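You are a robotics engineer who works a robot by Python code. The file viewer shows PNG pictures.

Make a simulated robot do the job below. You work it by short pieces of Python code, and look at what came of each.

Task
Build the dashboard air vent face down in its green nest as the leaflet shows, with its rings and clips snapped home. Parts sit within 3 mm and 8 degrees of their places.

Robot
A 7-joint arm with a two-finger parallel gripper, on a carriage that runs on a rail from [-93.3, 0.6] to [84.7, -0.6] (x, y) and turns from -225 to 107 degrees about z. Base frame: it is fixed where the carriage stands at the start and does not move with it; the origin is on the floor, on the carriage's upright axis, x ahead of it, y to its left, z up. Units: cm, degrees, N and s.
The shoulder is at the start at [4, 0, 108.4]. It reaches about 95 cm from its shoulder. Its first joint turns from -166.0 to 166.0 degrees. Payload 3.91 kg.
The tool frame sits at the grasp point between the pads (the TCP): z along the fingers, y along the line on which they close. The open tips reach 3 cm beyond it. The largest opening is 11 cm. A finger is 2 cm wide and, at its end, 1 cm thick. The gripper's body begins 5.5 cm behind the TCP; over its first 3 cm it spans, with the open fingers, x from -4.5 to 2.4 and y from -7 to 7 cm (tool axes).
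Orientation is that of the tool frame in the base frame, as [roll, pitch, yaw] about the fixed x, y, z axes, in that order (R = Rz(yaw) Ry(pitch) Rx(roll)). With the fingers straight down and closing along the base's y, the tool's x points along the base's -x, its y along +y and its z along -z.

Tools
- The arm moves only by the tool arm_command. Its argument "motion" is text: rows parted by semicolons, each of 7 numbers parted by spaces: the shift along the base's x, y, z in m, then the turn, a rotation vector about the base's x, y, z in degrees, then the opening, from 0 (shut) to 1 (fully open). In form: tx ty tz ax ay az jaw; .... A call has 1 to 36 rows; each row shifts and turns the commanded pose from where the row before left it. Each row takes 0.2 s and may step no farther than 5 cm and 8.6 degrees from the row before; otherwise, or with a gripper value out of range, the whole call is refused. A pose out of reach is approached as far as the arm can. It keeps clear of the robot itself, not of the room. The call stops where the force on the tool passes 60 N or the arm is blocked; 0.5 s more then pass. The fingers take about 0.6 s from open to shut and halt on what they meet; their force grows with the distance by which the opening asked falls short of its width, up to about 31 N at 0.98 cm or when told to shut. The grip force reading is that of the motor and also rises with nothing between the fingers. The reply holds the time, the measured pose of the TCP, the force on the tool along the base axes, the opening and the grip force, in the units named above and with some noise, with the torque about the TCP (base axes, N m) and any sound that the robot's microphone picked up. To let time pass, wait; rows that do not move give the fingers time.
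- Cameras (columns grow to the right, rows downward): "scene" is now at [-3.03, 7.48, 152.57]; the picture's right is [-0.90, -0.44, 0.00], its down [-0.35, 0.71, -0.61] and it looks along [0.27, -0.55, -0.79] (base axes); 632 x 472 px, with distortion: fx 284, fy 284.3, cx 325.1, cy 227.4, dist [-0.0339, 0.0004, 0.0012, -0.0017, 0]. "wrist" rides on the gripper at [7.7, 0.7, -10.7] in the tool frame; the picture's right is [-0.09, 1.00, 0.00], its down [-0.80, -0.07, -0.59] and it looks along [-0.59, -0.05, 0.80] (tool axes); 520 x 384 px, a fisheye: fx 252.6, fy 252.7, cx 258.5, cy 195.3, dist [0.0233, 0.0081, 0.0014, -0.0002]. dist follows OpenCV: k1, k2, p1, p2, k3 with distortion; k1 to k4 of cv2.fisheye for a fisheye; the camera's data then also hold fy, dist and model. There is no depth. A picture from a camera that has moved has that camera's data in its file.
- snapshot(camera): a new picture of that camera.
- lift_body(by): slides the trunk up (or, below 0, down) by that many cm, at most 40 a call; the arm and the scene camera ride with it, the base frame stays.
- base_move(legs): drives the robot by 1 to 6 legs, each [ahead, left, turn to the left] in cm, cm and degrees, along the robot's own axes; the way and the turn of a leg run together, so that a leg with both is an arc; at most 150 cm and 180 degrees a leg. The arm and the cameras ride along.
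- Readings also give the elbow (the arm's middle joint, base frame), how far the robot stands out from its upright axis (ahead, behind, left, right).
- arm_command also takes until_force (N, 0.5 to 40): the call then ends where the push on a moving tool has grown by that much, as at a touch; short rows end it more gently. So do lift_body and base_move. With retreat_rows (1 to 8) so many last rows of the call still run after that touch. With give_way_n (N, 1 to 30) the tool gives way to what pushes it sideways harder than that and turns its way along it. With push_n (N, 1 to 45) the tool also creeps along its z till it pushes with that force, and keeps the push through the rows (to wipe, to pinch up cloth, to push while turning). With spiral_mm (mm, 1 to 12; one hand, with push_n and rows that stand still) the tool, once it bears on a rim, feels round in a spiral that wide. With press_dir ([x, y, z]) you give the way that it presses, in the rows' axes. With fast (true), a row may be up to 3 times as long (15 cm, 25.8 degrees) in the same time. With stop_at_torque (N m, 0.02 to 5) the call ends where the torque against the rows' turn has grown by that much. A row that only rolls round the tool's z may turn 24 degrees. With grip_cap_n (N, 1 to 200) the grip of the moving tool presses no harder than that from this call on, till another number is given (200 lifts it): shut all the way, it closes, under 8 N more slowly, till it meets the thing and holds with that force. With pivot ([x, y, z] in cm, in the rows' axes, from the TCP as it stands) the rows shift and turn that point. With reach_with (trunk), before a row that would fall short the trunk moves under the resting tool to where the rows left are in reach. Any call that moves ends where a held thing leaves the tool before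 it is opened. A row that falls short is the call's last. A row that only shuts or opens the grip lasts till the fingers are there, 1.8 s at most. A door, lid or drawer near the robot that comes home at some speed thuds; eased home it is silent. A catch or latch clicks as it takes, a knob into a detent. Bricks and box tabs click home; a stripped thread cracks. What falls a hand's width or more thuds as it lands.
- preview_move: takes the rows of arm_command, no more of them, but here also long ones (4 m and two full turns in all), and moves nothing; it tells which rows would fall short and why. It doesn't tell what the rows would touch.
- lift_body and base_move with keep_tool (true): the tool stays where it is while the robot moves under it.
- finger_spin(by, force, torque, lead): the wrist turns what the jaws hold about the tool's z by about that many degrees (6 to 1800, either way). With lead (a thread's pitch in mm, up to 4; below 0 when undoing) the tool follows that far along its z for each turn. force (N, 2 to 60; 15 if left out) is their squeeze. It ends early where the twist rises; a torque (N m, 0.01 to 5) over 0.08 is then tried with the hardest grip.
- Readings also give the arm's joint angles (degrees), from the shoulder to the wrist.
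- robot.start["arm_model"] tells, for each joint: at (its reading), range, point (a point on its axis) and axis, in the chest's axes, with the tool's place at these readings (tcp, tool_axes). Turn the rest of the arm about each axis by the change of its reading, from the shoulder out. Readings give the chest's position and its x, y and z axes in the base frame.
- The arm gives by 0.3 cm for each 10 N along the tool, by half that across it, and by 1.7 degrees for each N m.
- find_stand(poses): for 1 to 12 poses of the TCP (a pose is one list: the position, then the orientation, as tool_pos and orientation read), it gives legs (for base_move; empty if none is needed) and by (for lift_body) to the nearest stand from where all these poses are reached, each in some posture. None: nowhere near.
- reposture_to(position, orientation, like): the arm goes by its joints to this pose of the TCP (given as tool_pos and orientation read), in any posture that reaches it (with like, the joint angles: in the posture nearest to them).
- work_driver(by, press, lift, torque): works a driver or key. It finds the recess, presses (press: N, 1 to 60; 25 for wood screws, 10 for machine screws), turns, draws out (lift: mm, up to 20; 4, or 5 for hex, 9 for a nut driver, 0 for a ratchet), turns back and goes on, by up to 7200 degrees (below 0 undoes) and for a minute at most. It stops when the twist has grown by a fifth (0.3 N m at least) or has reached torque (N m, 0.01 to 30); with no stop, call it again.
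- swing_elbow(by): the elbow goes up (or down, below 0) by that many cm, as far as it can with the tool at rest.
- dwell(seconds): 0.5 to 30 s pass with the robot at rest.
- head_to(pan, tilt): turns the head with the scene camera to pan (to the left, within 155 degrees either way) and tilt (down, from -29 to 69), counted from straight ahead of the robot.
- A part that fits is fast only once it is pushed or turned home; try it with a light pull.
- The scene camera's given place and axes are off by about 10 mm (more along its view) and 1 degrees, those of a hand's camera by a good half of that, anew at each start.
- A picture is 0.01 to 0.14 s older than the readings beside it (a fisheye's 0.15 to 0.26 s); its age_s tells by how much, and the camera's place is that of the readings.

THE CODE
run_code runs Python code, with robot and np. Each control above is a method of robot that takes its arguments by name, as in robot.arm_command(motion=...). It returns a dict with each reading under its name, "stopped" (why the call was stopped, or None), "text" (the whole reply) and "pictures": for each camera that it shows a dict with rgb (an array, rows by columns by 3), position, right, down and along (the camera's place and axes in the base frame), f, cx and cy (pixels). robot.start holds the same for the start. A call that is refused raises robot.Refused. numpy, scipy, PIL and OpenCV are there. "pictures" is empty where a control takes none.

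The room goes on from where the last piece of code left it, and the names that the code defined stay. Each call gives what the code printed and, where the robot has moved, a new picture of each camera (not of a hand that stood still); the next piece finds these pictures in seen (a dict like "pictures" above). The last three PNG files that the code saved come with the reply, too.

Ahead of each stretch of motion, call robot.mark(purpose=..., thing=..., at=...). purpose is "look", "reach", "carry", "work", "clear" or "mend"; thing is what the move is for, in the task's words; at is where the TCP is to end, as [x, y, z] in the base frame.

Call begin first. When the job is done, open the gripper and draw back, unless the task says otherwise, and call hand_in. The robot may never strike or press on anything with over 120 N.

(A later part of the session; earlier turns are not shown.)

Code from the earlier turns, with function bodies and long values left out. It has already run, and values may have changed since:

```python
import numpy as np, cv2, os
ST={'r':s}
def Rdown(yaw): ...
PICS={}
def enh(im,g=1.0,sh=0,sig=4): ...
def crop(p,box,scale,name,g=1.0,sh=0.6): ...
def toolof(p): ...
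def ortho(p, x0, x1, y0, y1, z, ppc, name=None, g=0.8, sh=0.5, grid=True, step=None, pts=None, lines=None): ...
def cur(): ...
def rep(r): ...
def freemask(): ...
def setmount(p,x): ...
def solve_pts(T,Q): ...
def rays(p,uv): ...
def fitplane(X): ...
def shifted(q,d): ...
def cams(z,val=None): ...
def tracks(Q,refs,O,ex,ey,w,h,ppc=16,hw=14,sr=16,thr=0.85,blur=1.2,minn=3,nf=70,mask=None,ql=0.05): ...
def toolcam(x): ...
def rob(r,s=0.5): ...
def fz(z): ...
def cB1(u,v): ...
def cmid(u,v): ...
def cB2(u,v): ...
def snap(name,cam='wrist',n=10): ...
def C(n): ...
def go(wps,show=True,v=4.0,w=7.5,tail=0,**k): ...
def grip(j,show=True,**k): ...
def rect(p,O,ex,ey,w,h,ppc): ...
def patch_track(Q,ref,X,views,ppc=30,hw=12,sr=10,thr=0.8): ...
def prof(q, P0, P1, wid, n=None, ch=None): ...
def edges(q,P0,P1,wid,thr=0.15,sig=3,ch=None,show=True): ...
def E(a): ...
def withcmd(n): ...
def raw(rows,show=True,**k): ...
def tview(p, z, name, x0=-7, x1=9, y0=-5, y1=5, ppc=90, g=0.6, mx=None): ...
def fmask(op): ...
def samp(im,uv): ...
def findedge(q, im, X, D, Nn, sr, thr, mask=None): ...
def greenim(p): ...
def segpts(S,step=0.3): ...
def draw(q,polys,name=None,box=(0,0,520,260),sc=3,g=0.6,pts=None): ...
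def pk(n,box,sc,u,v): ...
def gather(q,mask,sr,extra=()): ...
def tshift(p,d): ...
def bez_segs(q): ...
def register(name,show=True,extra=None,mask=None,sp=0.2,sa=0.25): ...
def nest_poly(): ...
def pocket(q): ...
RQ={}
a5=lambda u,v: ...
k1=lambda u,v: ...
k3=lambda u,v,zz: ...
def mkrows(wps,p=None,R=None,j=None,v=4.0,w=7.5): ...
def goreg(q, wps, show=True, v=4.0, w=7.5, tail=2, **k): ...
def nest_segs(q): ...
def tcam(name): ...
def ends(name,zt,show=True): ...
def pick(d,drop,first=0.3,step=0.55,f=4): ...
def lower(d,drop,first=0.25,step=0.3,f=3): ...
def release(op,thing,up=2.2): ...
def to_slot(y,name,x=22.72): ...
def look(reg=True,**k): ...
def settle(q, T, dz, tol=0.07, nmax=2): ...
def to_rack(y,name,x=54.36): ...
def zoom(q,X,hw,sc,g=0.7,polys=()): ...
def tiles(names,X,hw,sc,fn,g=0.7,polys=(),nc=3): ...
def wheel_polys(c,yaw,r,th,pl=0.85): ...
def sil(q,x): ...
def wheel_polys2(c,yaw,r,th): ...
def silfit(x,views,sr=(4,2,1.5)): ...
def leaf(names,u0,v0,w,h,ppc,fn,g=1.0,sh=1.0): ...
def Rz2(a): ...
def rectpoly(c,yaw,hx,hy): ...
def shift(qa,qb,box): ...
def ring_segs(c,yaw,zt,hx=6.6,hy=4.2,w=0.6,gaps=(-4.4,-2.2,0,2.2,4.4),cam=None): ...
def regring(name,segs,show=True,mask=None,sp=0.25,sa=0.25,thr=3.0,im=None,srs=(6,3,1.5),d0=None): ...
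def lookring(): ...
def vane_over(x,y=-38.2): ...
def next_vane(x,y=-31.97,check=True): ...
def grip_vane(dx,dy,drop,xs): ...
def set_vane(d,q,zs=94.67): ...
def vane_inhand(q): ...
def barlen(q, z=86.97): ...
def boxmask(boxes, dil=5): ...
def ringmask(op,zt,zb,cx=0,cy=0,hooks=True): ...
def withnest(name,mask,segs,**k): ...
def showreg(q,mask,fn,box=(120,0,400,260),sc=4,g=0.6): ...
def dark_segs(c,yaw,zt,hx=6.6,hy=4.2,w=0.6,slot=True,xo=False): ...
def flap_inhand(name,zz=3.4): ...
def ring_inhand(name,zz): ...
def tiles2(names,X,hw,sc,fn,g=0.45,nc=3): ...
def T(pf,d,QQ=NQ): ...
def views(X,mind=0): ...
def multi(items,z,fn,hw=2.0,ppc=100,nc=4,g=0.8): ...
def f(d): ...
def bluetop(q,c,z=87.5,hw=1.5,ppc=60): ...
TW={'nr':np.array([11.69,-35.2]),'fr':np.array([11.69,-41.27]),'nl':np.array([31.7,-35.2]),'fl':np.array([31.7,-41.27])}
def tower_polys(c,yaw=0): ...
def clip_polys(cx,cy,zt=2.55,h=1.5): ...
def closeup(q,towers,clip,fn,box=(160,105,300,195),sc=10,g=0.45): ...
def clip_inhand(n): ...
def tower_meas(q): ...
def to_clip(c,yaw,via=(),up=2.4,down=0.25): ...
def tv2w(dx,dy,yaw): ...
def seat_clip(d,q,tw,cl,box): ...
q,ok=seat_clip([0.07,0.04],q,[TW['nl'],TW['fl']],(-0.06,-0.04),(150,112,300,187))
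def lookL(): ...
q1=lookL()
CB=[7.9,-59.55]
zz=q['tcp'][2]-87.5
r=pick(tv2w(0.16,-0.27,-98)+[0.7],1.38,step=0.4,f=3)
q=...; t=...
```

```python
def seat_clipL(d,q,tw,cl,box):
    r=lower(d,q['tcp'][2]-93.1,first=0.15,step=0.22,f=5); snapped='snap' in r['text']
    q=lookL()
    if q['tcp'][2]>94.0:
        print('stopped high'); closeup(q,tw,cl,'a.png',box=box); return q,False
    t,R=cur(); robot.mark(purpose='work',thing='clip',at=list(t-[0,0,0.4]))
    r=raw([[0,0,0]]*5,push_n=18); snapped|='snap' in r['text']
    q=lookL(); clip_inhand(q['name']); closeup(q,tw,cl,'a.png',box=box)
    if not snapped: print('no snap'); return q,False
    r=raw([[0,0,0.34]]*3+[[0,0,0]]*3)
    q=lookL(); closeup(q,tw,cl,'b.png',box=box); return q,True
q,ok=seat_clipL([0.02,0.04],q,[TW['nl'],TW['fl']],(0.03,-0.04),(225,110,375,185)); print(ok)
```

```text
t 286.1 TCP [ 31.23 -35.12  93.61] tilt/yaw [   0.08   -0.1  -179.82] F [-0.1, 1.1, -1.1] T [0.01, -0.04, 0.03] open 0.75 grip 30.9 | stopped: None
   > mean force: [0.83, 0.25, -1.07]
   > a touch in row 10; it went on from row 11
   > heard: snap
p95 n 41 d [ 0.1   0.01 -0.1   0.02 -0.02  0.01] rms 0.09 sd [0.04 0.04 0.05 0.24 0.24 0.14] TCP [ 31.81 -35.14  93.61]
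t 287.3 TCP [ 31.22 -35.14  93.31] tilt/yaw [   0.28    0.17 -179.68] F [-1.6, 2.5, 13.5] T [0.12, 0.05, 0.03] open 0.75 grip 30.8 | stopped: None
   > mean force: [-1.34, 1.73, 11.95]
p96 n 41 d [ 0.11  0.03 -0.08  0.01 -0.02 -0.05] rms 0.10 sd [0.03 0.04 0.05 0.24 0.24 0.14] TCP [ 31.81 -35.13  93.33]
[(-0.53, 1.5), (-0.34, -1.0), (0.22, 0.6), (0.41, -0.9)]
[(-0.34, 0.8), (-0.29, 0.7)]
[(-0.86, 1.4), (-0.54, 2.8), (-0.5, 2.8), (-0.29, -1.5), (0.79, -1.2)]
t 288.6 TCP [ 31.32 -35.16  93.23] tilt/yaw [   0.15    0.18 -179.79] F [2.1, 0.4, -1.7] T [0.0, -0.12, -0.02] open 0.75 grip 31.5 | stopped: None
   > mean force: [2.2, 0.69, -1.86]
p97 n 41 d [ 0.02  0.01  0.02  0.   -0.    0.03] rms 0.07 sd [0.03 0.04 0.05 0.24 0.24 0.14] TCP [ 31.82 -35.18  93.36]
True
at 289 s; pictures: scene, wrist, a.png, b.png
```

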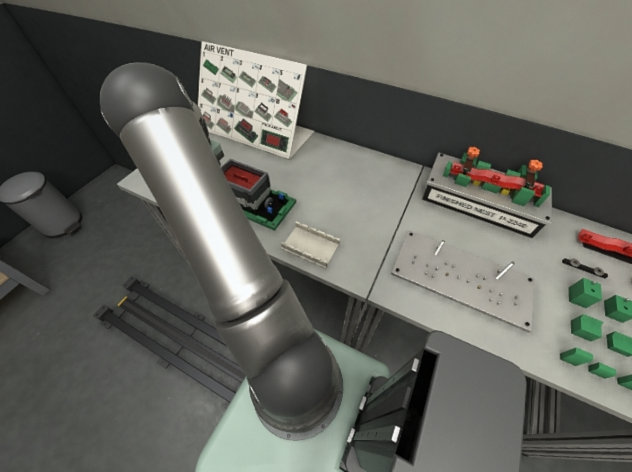

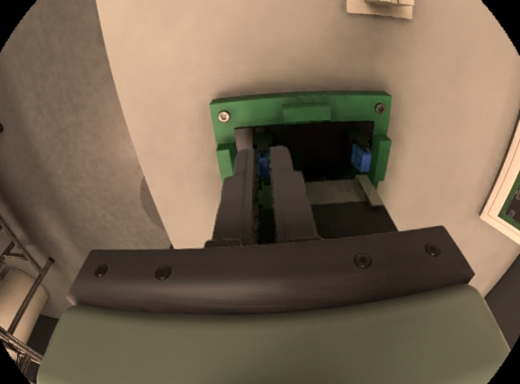

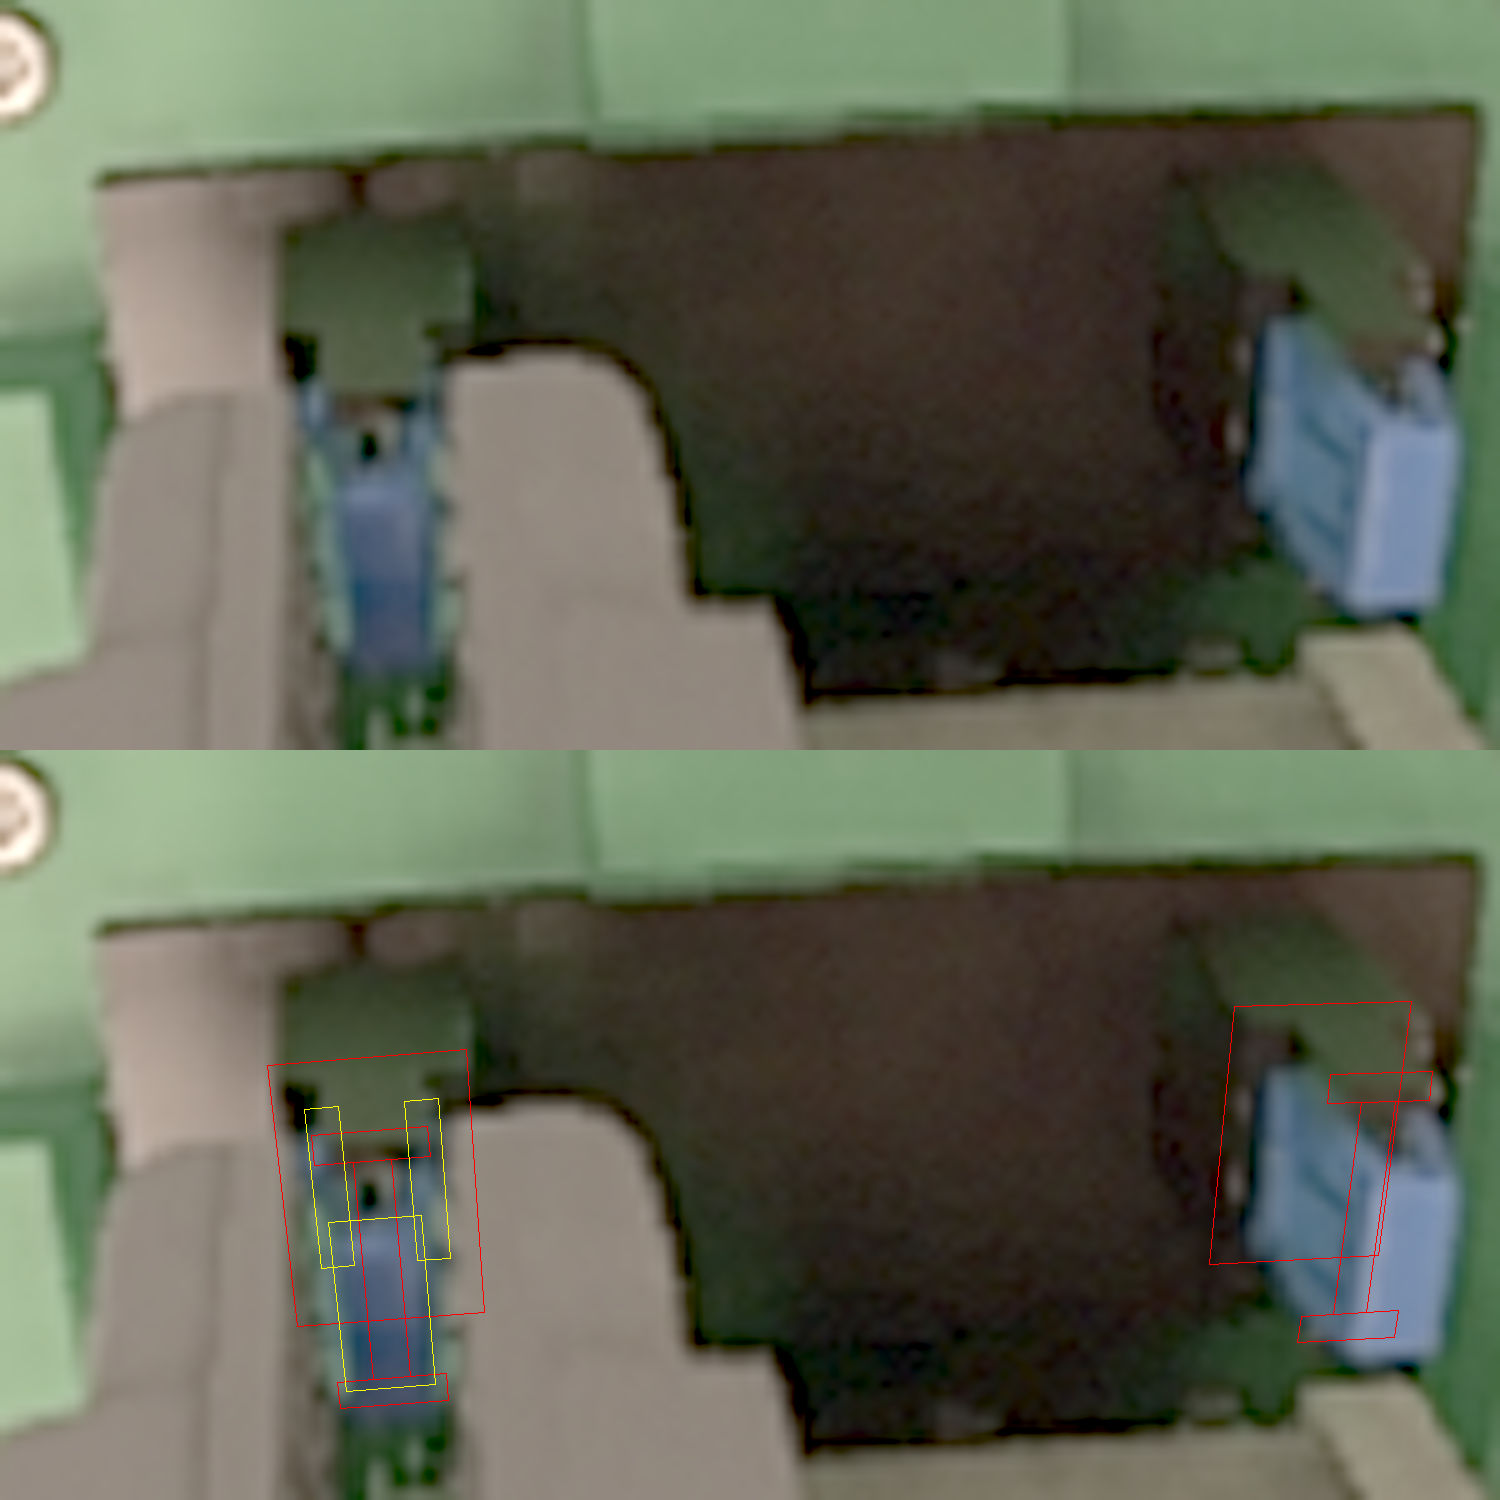

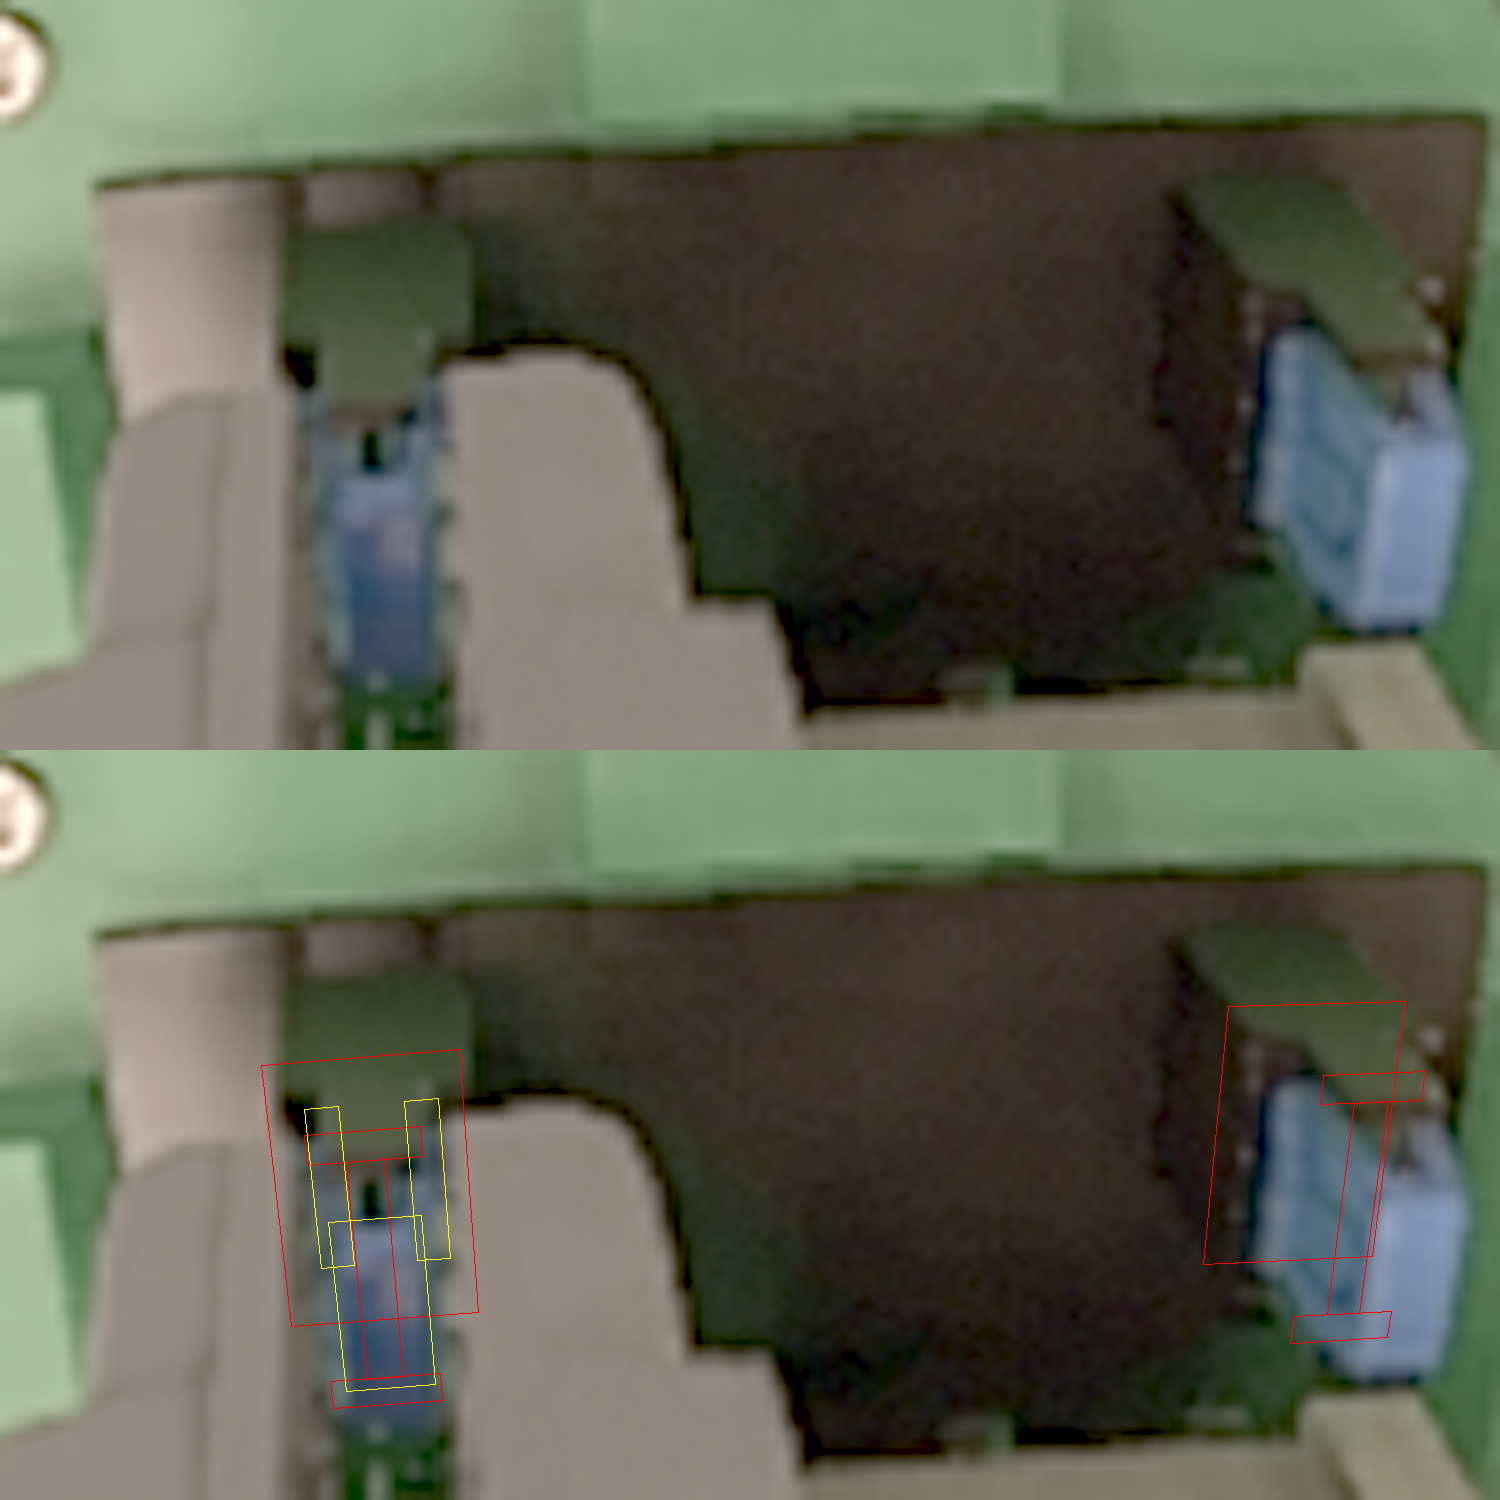

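```python
raw([[0,0,-0.08]]*2,until_force=6)
t,R=cur(); robot.mark(purpose='clear',thing='air vent',at=[31.5,-38,112])
grip(1.7/11,show=False)
go([(t+[0,0,2.4],None,None,1.2),(t+[0.4,0,8.0],None,None),([31.5,-38,112],None,1.0)],tail=3)
q=look(reg=False); qn=q['name']; p0=PICS[qn]
crop(q,(170,40,350,250),6,'a.png',g=0.6)
s=snap('S8','scene',n=8); crop(s,(190,145,310,240),11,'b.png',g=0.8)
```

```text
t 289.2 TCP [ 31.25 -35.22  93.31] tilt/yaw [   0.12    0.04 -179.77] F [1.0, 0.7, -2.5] T [0.02, -0.04, -0.02] open 0.75 grip 30.9 | stopped: None
t 292.1 TCP [ 31.72 -37.8  112.02] tilt/yaw [  -0.13    0.02 -179.78] F [0.8, 0.1, 0.3] T [0.0, 0.03, 0.02] open 10.98 grip 0.0 | stopped: None
   > mean force: [0.17, -0.16, 0.61]
at 292 s; pictures: scene, wrist, a.png, b.png
```

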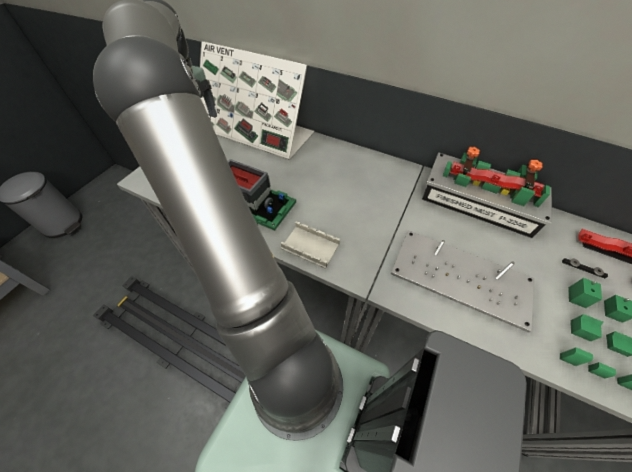

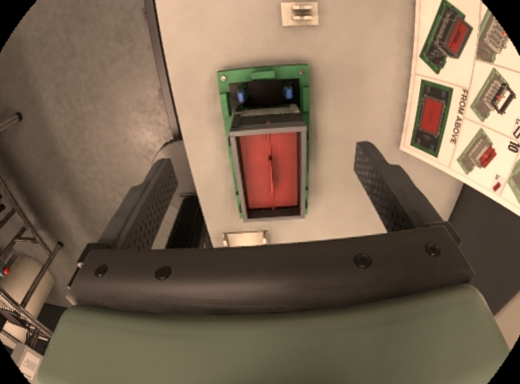

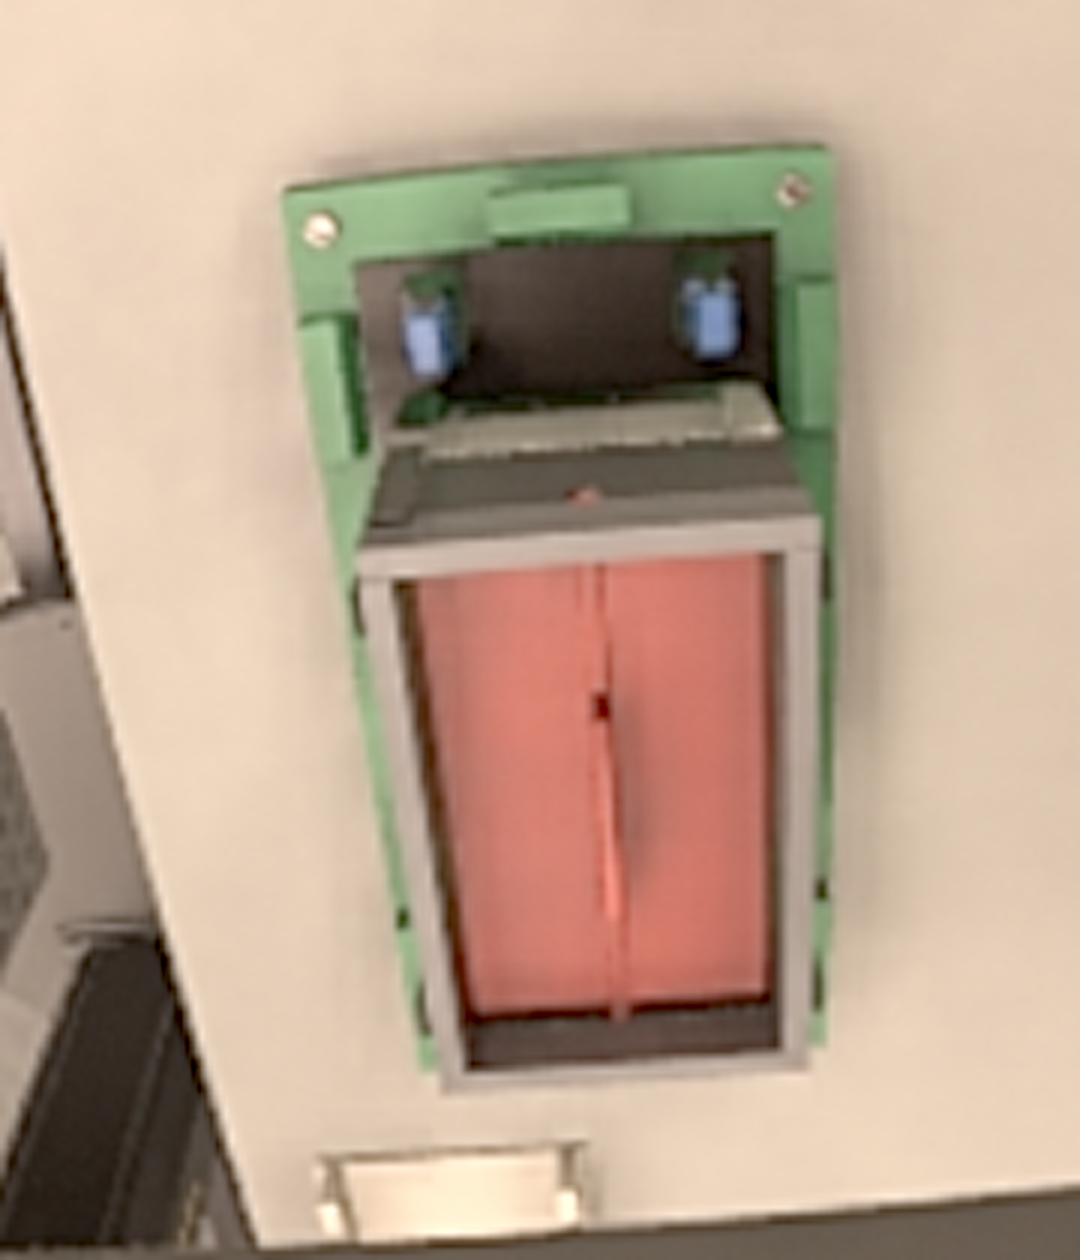

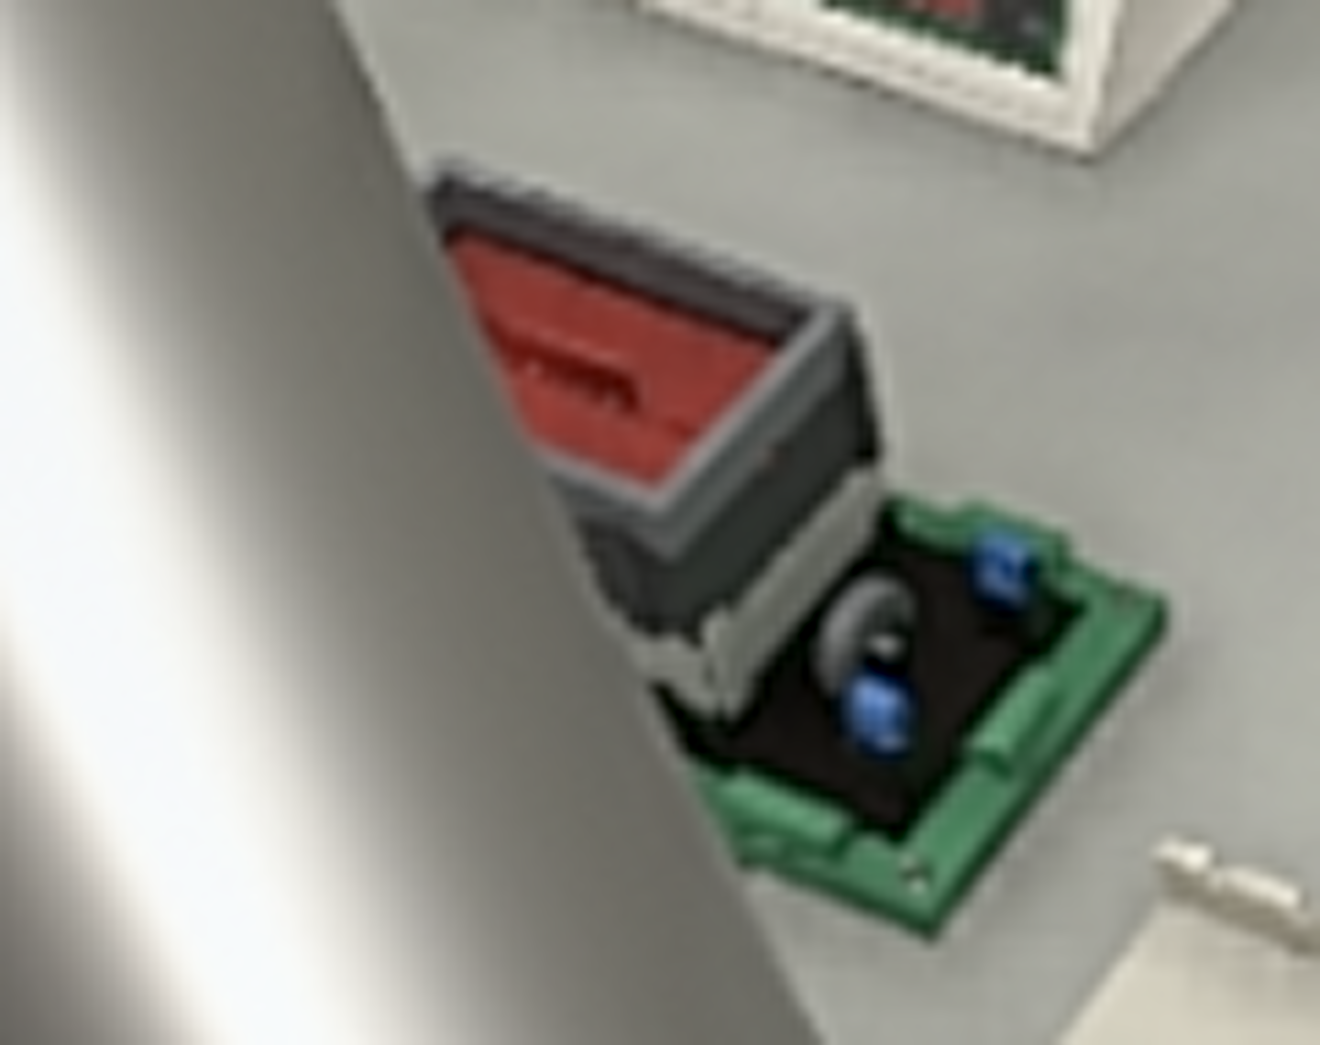

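```python
q=lookL()
print('bezel y',edges(q,[33.0,-44.8,87.45],[33.0,-31.5,87.45],[0.12,0,0],thr=0.3,ch=[-1,1,0],show=False))
print('bezel +x end',edges(q,[32.6,-42.3,87.45],[35.2,-42.3,87.45],[0,0.2,0],thr=0.3,ch=[-1,1,0],show=False))
for x in (26,20): 
    print('flap',edges(q,[x,-42.5,94.75],[x,-34,94.75],[0.3,0,0],thr=0.4,ch=[1,-1,0],show=False)); print('ring',edges(q,[x,-43.2,96.5],[x,-33.2,96.5],[0.3,0,0],thr=0.3,show=False))
print('ring x',edges(q,[15,-36.5,96.5],[30,-36.5,96.5],[0,0.3,0],thr=0.25,show=False))
for k in ('nl','fl'): print(k,bluetop(q,TW[k],z=90.96,hw=1.0))
for k in ('nr','fr'): print(k,bluetop(RQ['p83'],TW[k],z=90.96,hw=0.9))
print('bezel -x end',edges(RQ['p83'],[9.0,-34.2,87.45],[11,-34.2,87.45],[0,0.15,0],thr=0.3,ch=[-1,1,0],show=False), edges(RQ['p83'],[10.5,-44.8,87.45],[10.5,-31.5,87.45],[0.1,0,0],thr=0.3,ch=[-1,1,0],show=False))
ortho(q,7,37,-46,-30,96.5,45,'a.png',g=0.6,step=2)
```

```text
p99 n 136 d [ 0.13  0.04  0.03  0.05 -0.2   0.06] rms 0.16 sd [0.09 0.1  0.08 0.21 0.19 0.11] TCP [ 32.33 -37.78 112.14]
bezel y [(-44.5, 0.9), (-44.37, 1.4), (-44.26, 1.3), (-33.39, 0.5), (-32.12, -1.1), (-32.0, -1.6), (-31.88, -1.4)]
bezel +x end [(32.85, 0.8), (32.98, 1.0), (33.1, 0.7), (34.79, -1.4), (34.92, -1.5), (35.04, -1.1)]
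flap [(-41.67, 1.3), (-41.57, 1.7), (-41.46, 1.4), (-34.79, -1.3), (-34.72, -1.3)]
ring [(-42.72, -2.1), (-42.38, 3.6), (-41.8, -2.6), (-41.56, -1.6), (-41.27, 2.2), (-38.43, -2.2), (-38.11, 1.8), (-38.01, 2.2), (-34.98, -2.7), (-34.55, 4.4), (-33.57, 1.8)]
flap [(-41.66, 1.6), (-41.54, 2.0), (-41.43, 1.6), (-38.33, 1.3), (-37.94, -1.0), (-34.84, -1.4), (-34.73, -1.4)]
ring [(-42.77, -1.6), (-41.72, -3.6), (-41.32, 2.5), (-34.95, -2.6), (-34.55, 4.2), (-33.56, 1.8)]
ring x [(16.11, -1.6), (16.68, -2.4), (16.81, -2.5), (18.13, -1.1), (18.56, 2.5), (28.79, 2.2), (29.39, -4.3)]
nl [ 31.78 -35.16  90.96]
fl [ 31.75 -41.17  90.96]
nr [ 11.62 -35.21  90.96]
fr [ 11.56 -41.18  90.96]
bezel -x end [(10.38, -1.8)] [(-44.33, 2.3), (-43.01, -1.4), (-33.39, 1.6), (-32.03, -2.4)]
at 292 s; pictures: a.png
```

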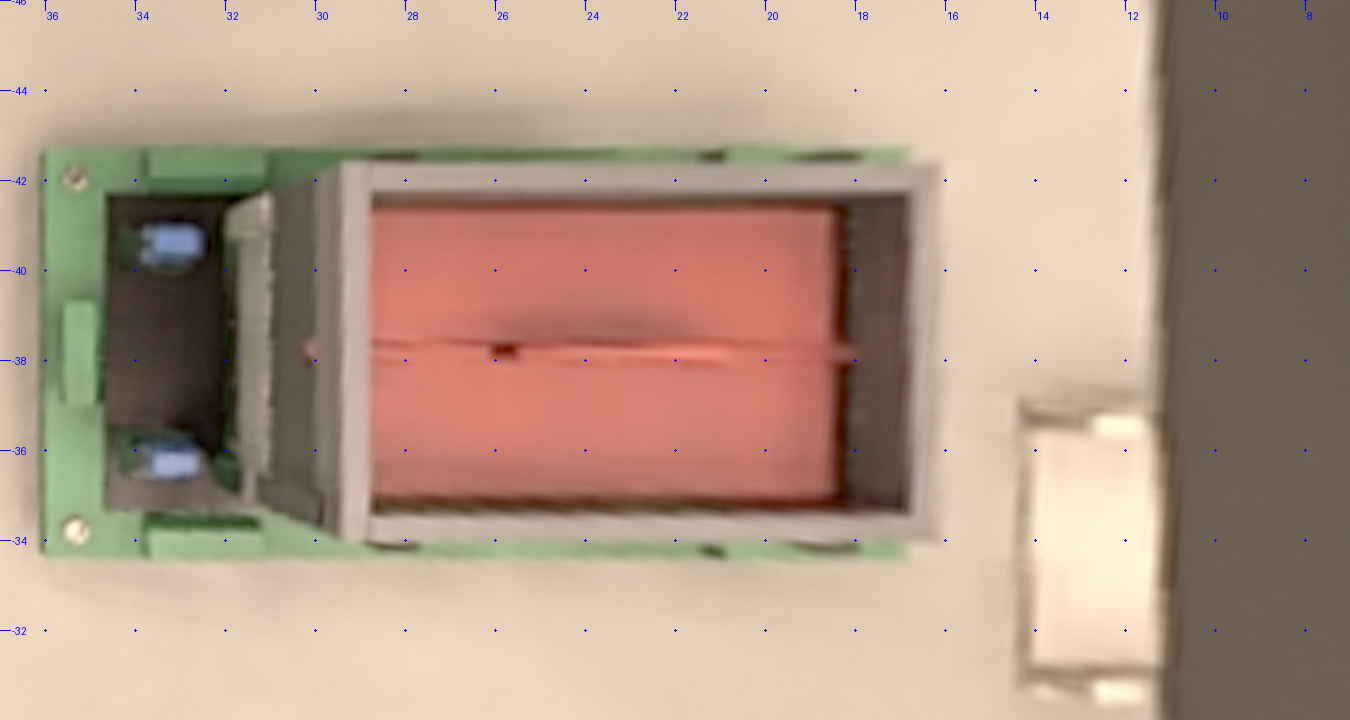

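Request:
hand_in()

```text
Handed in.
```

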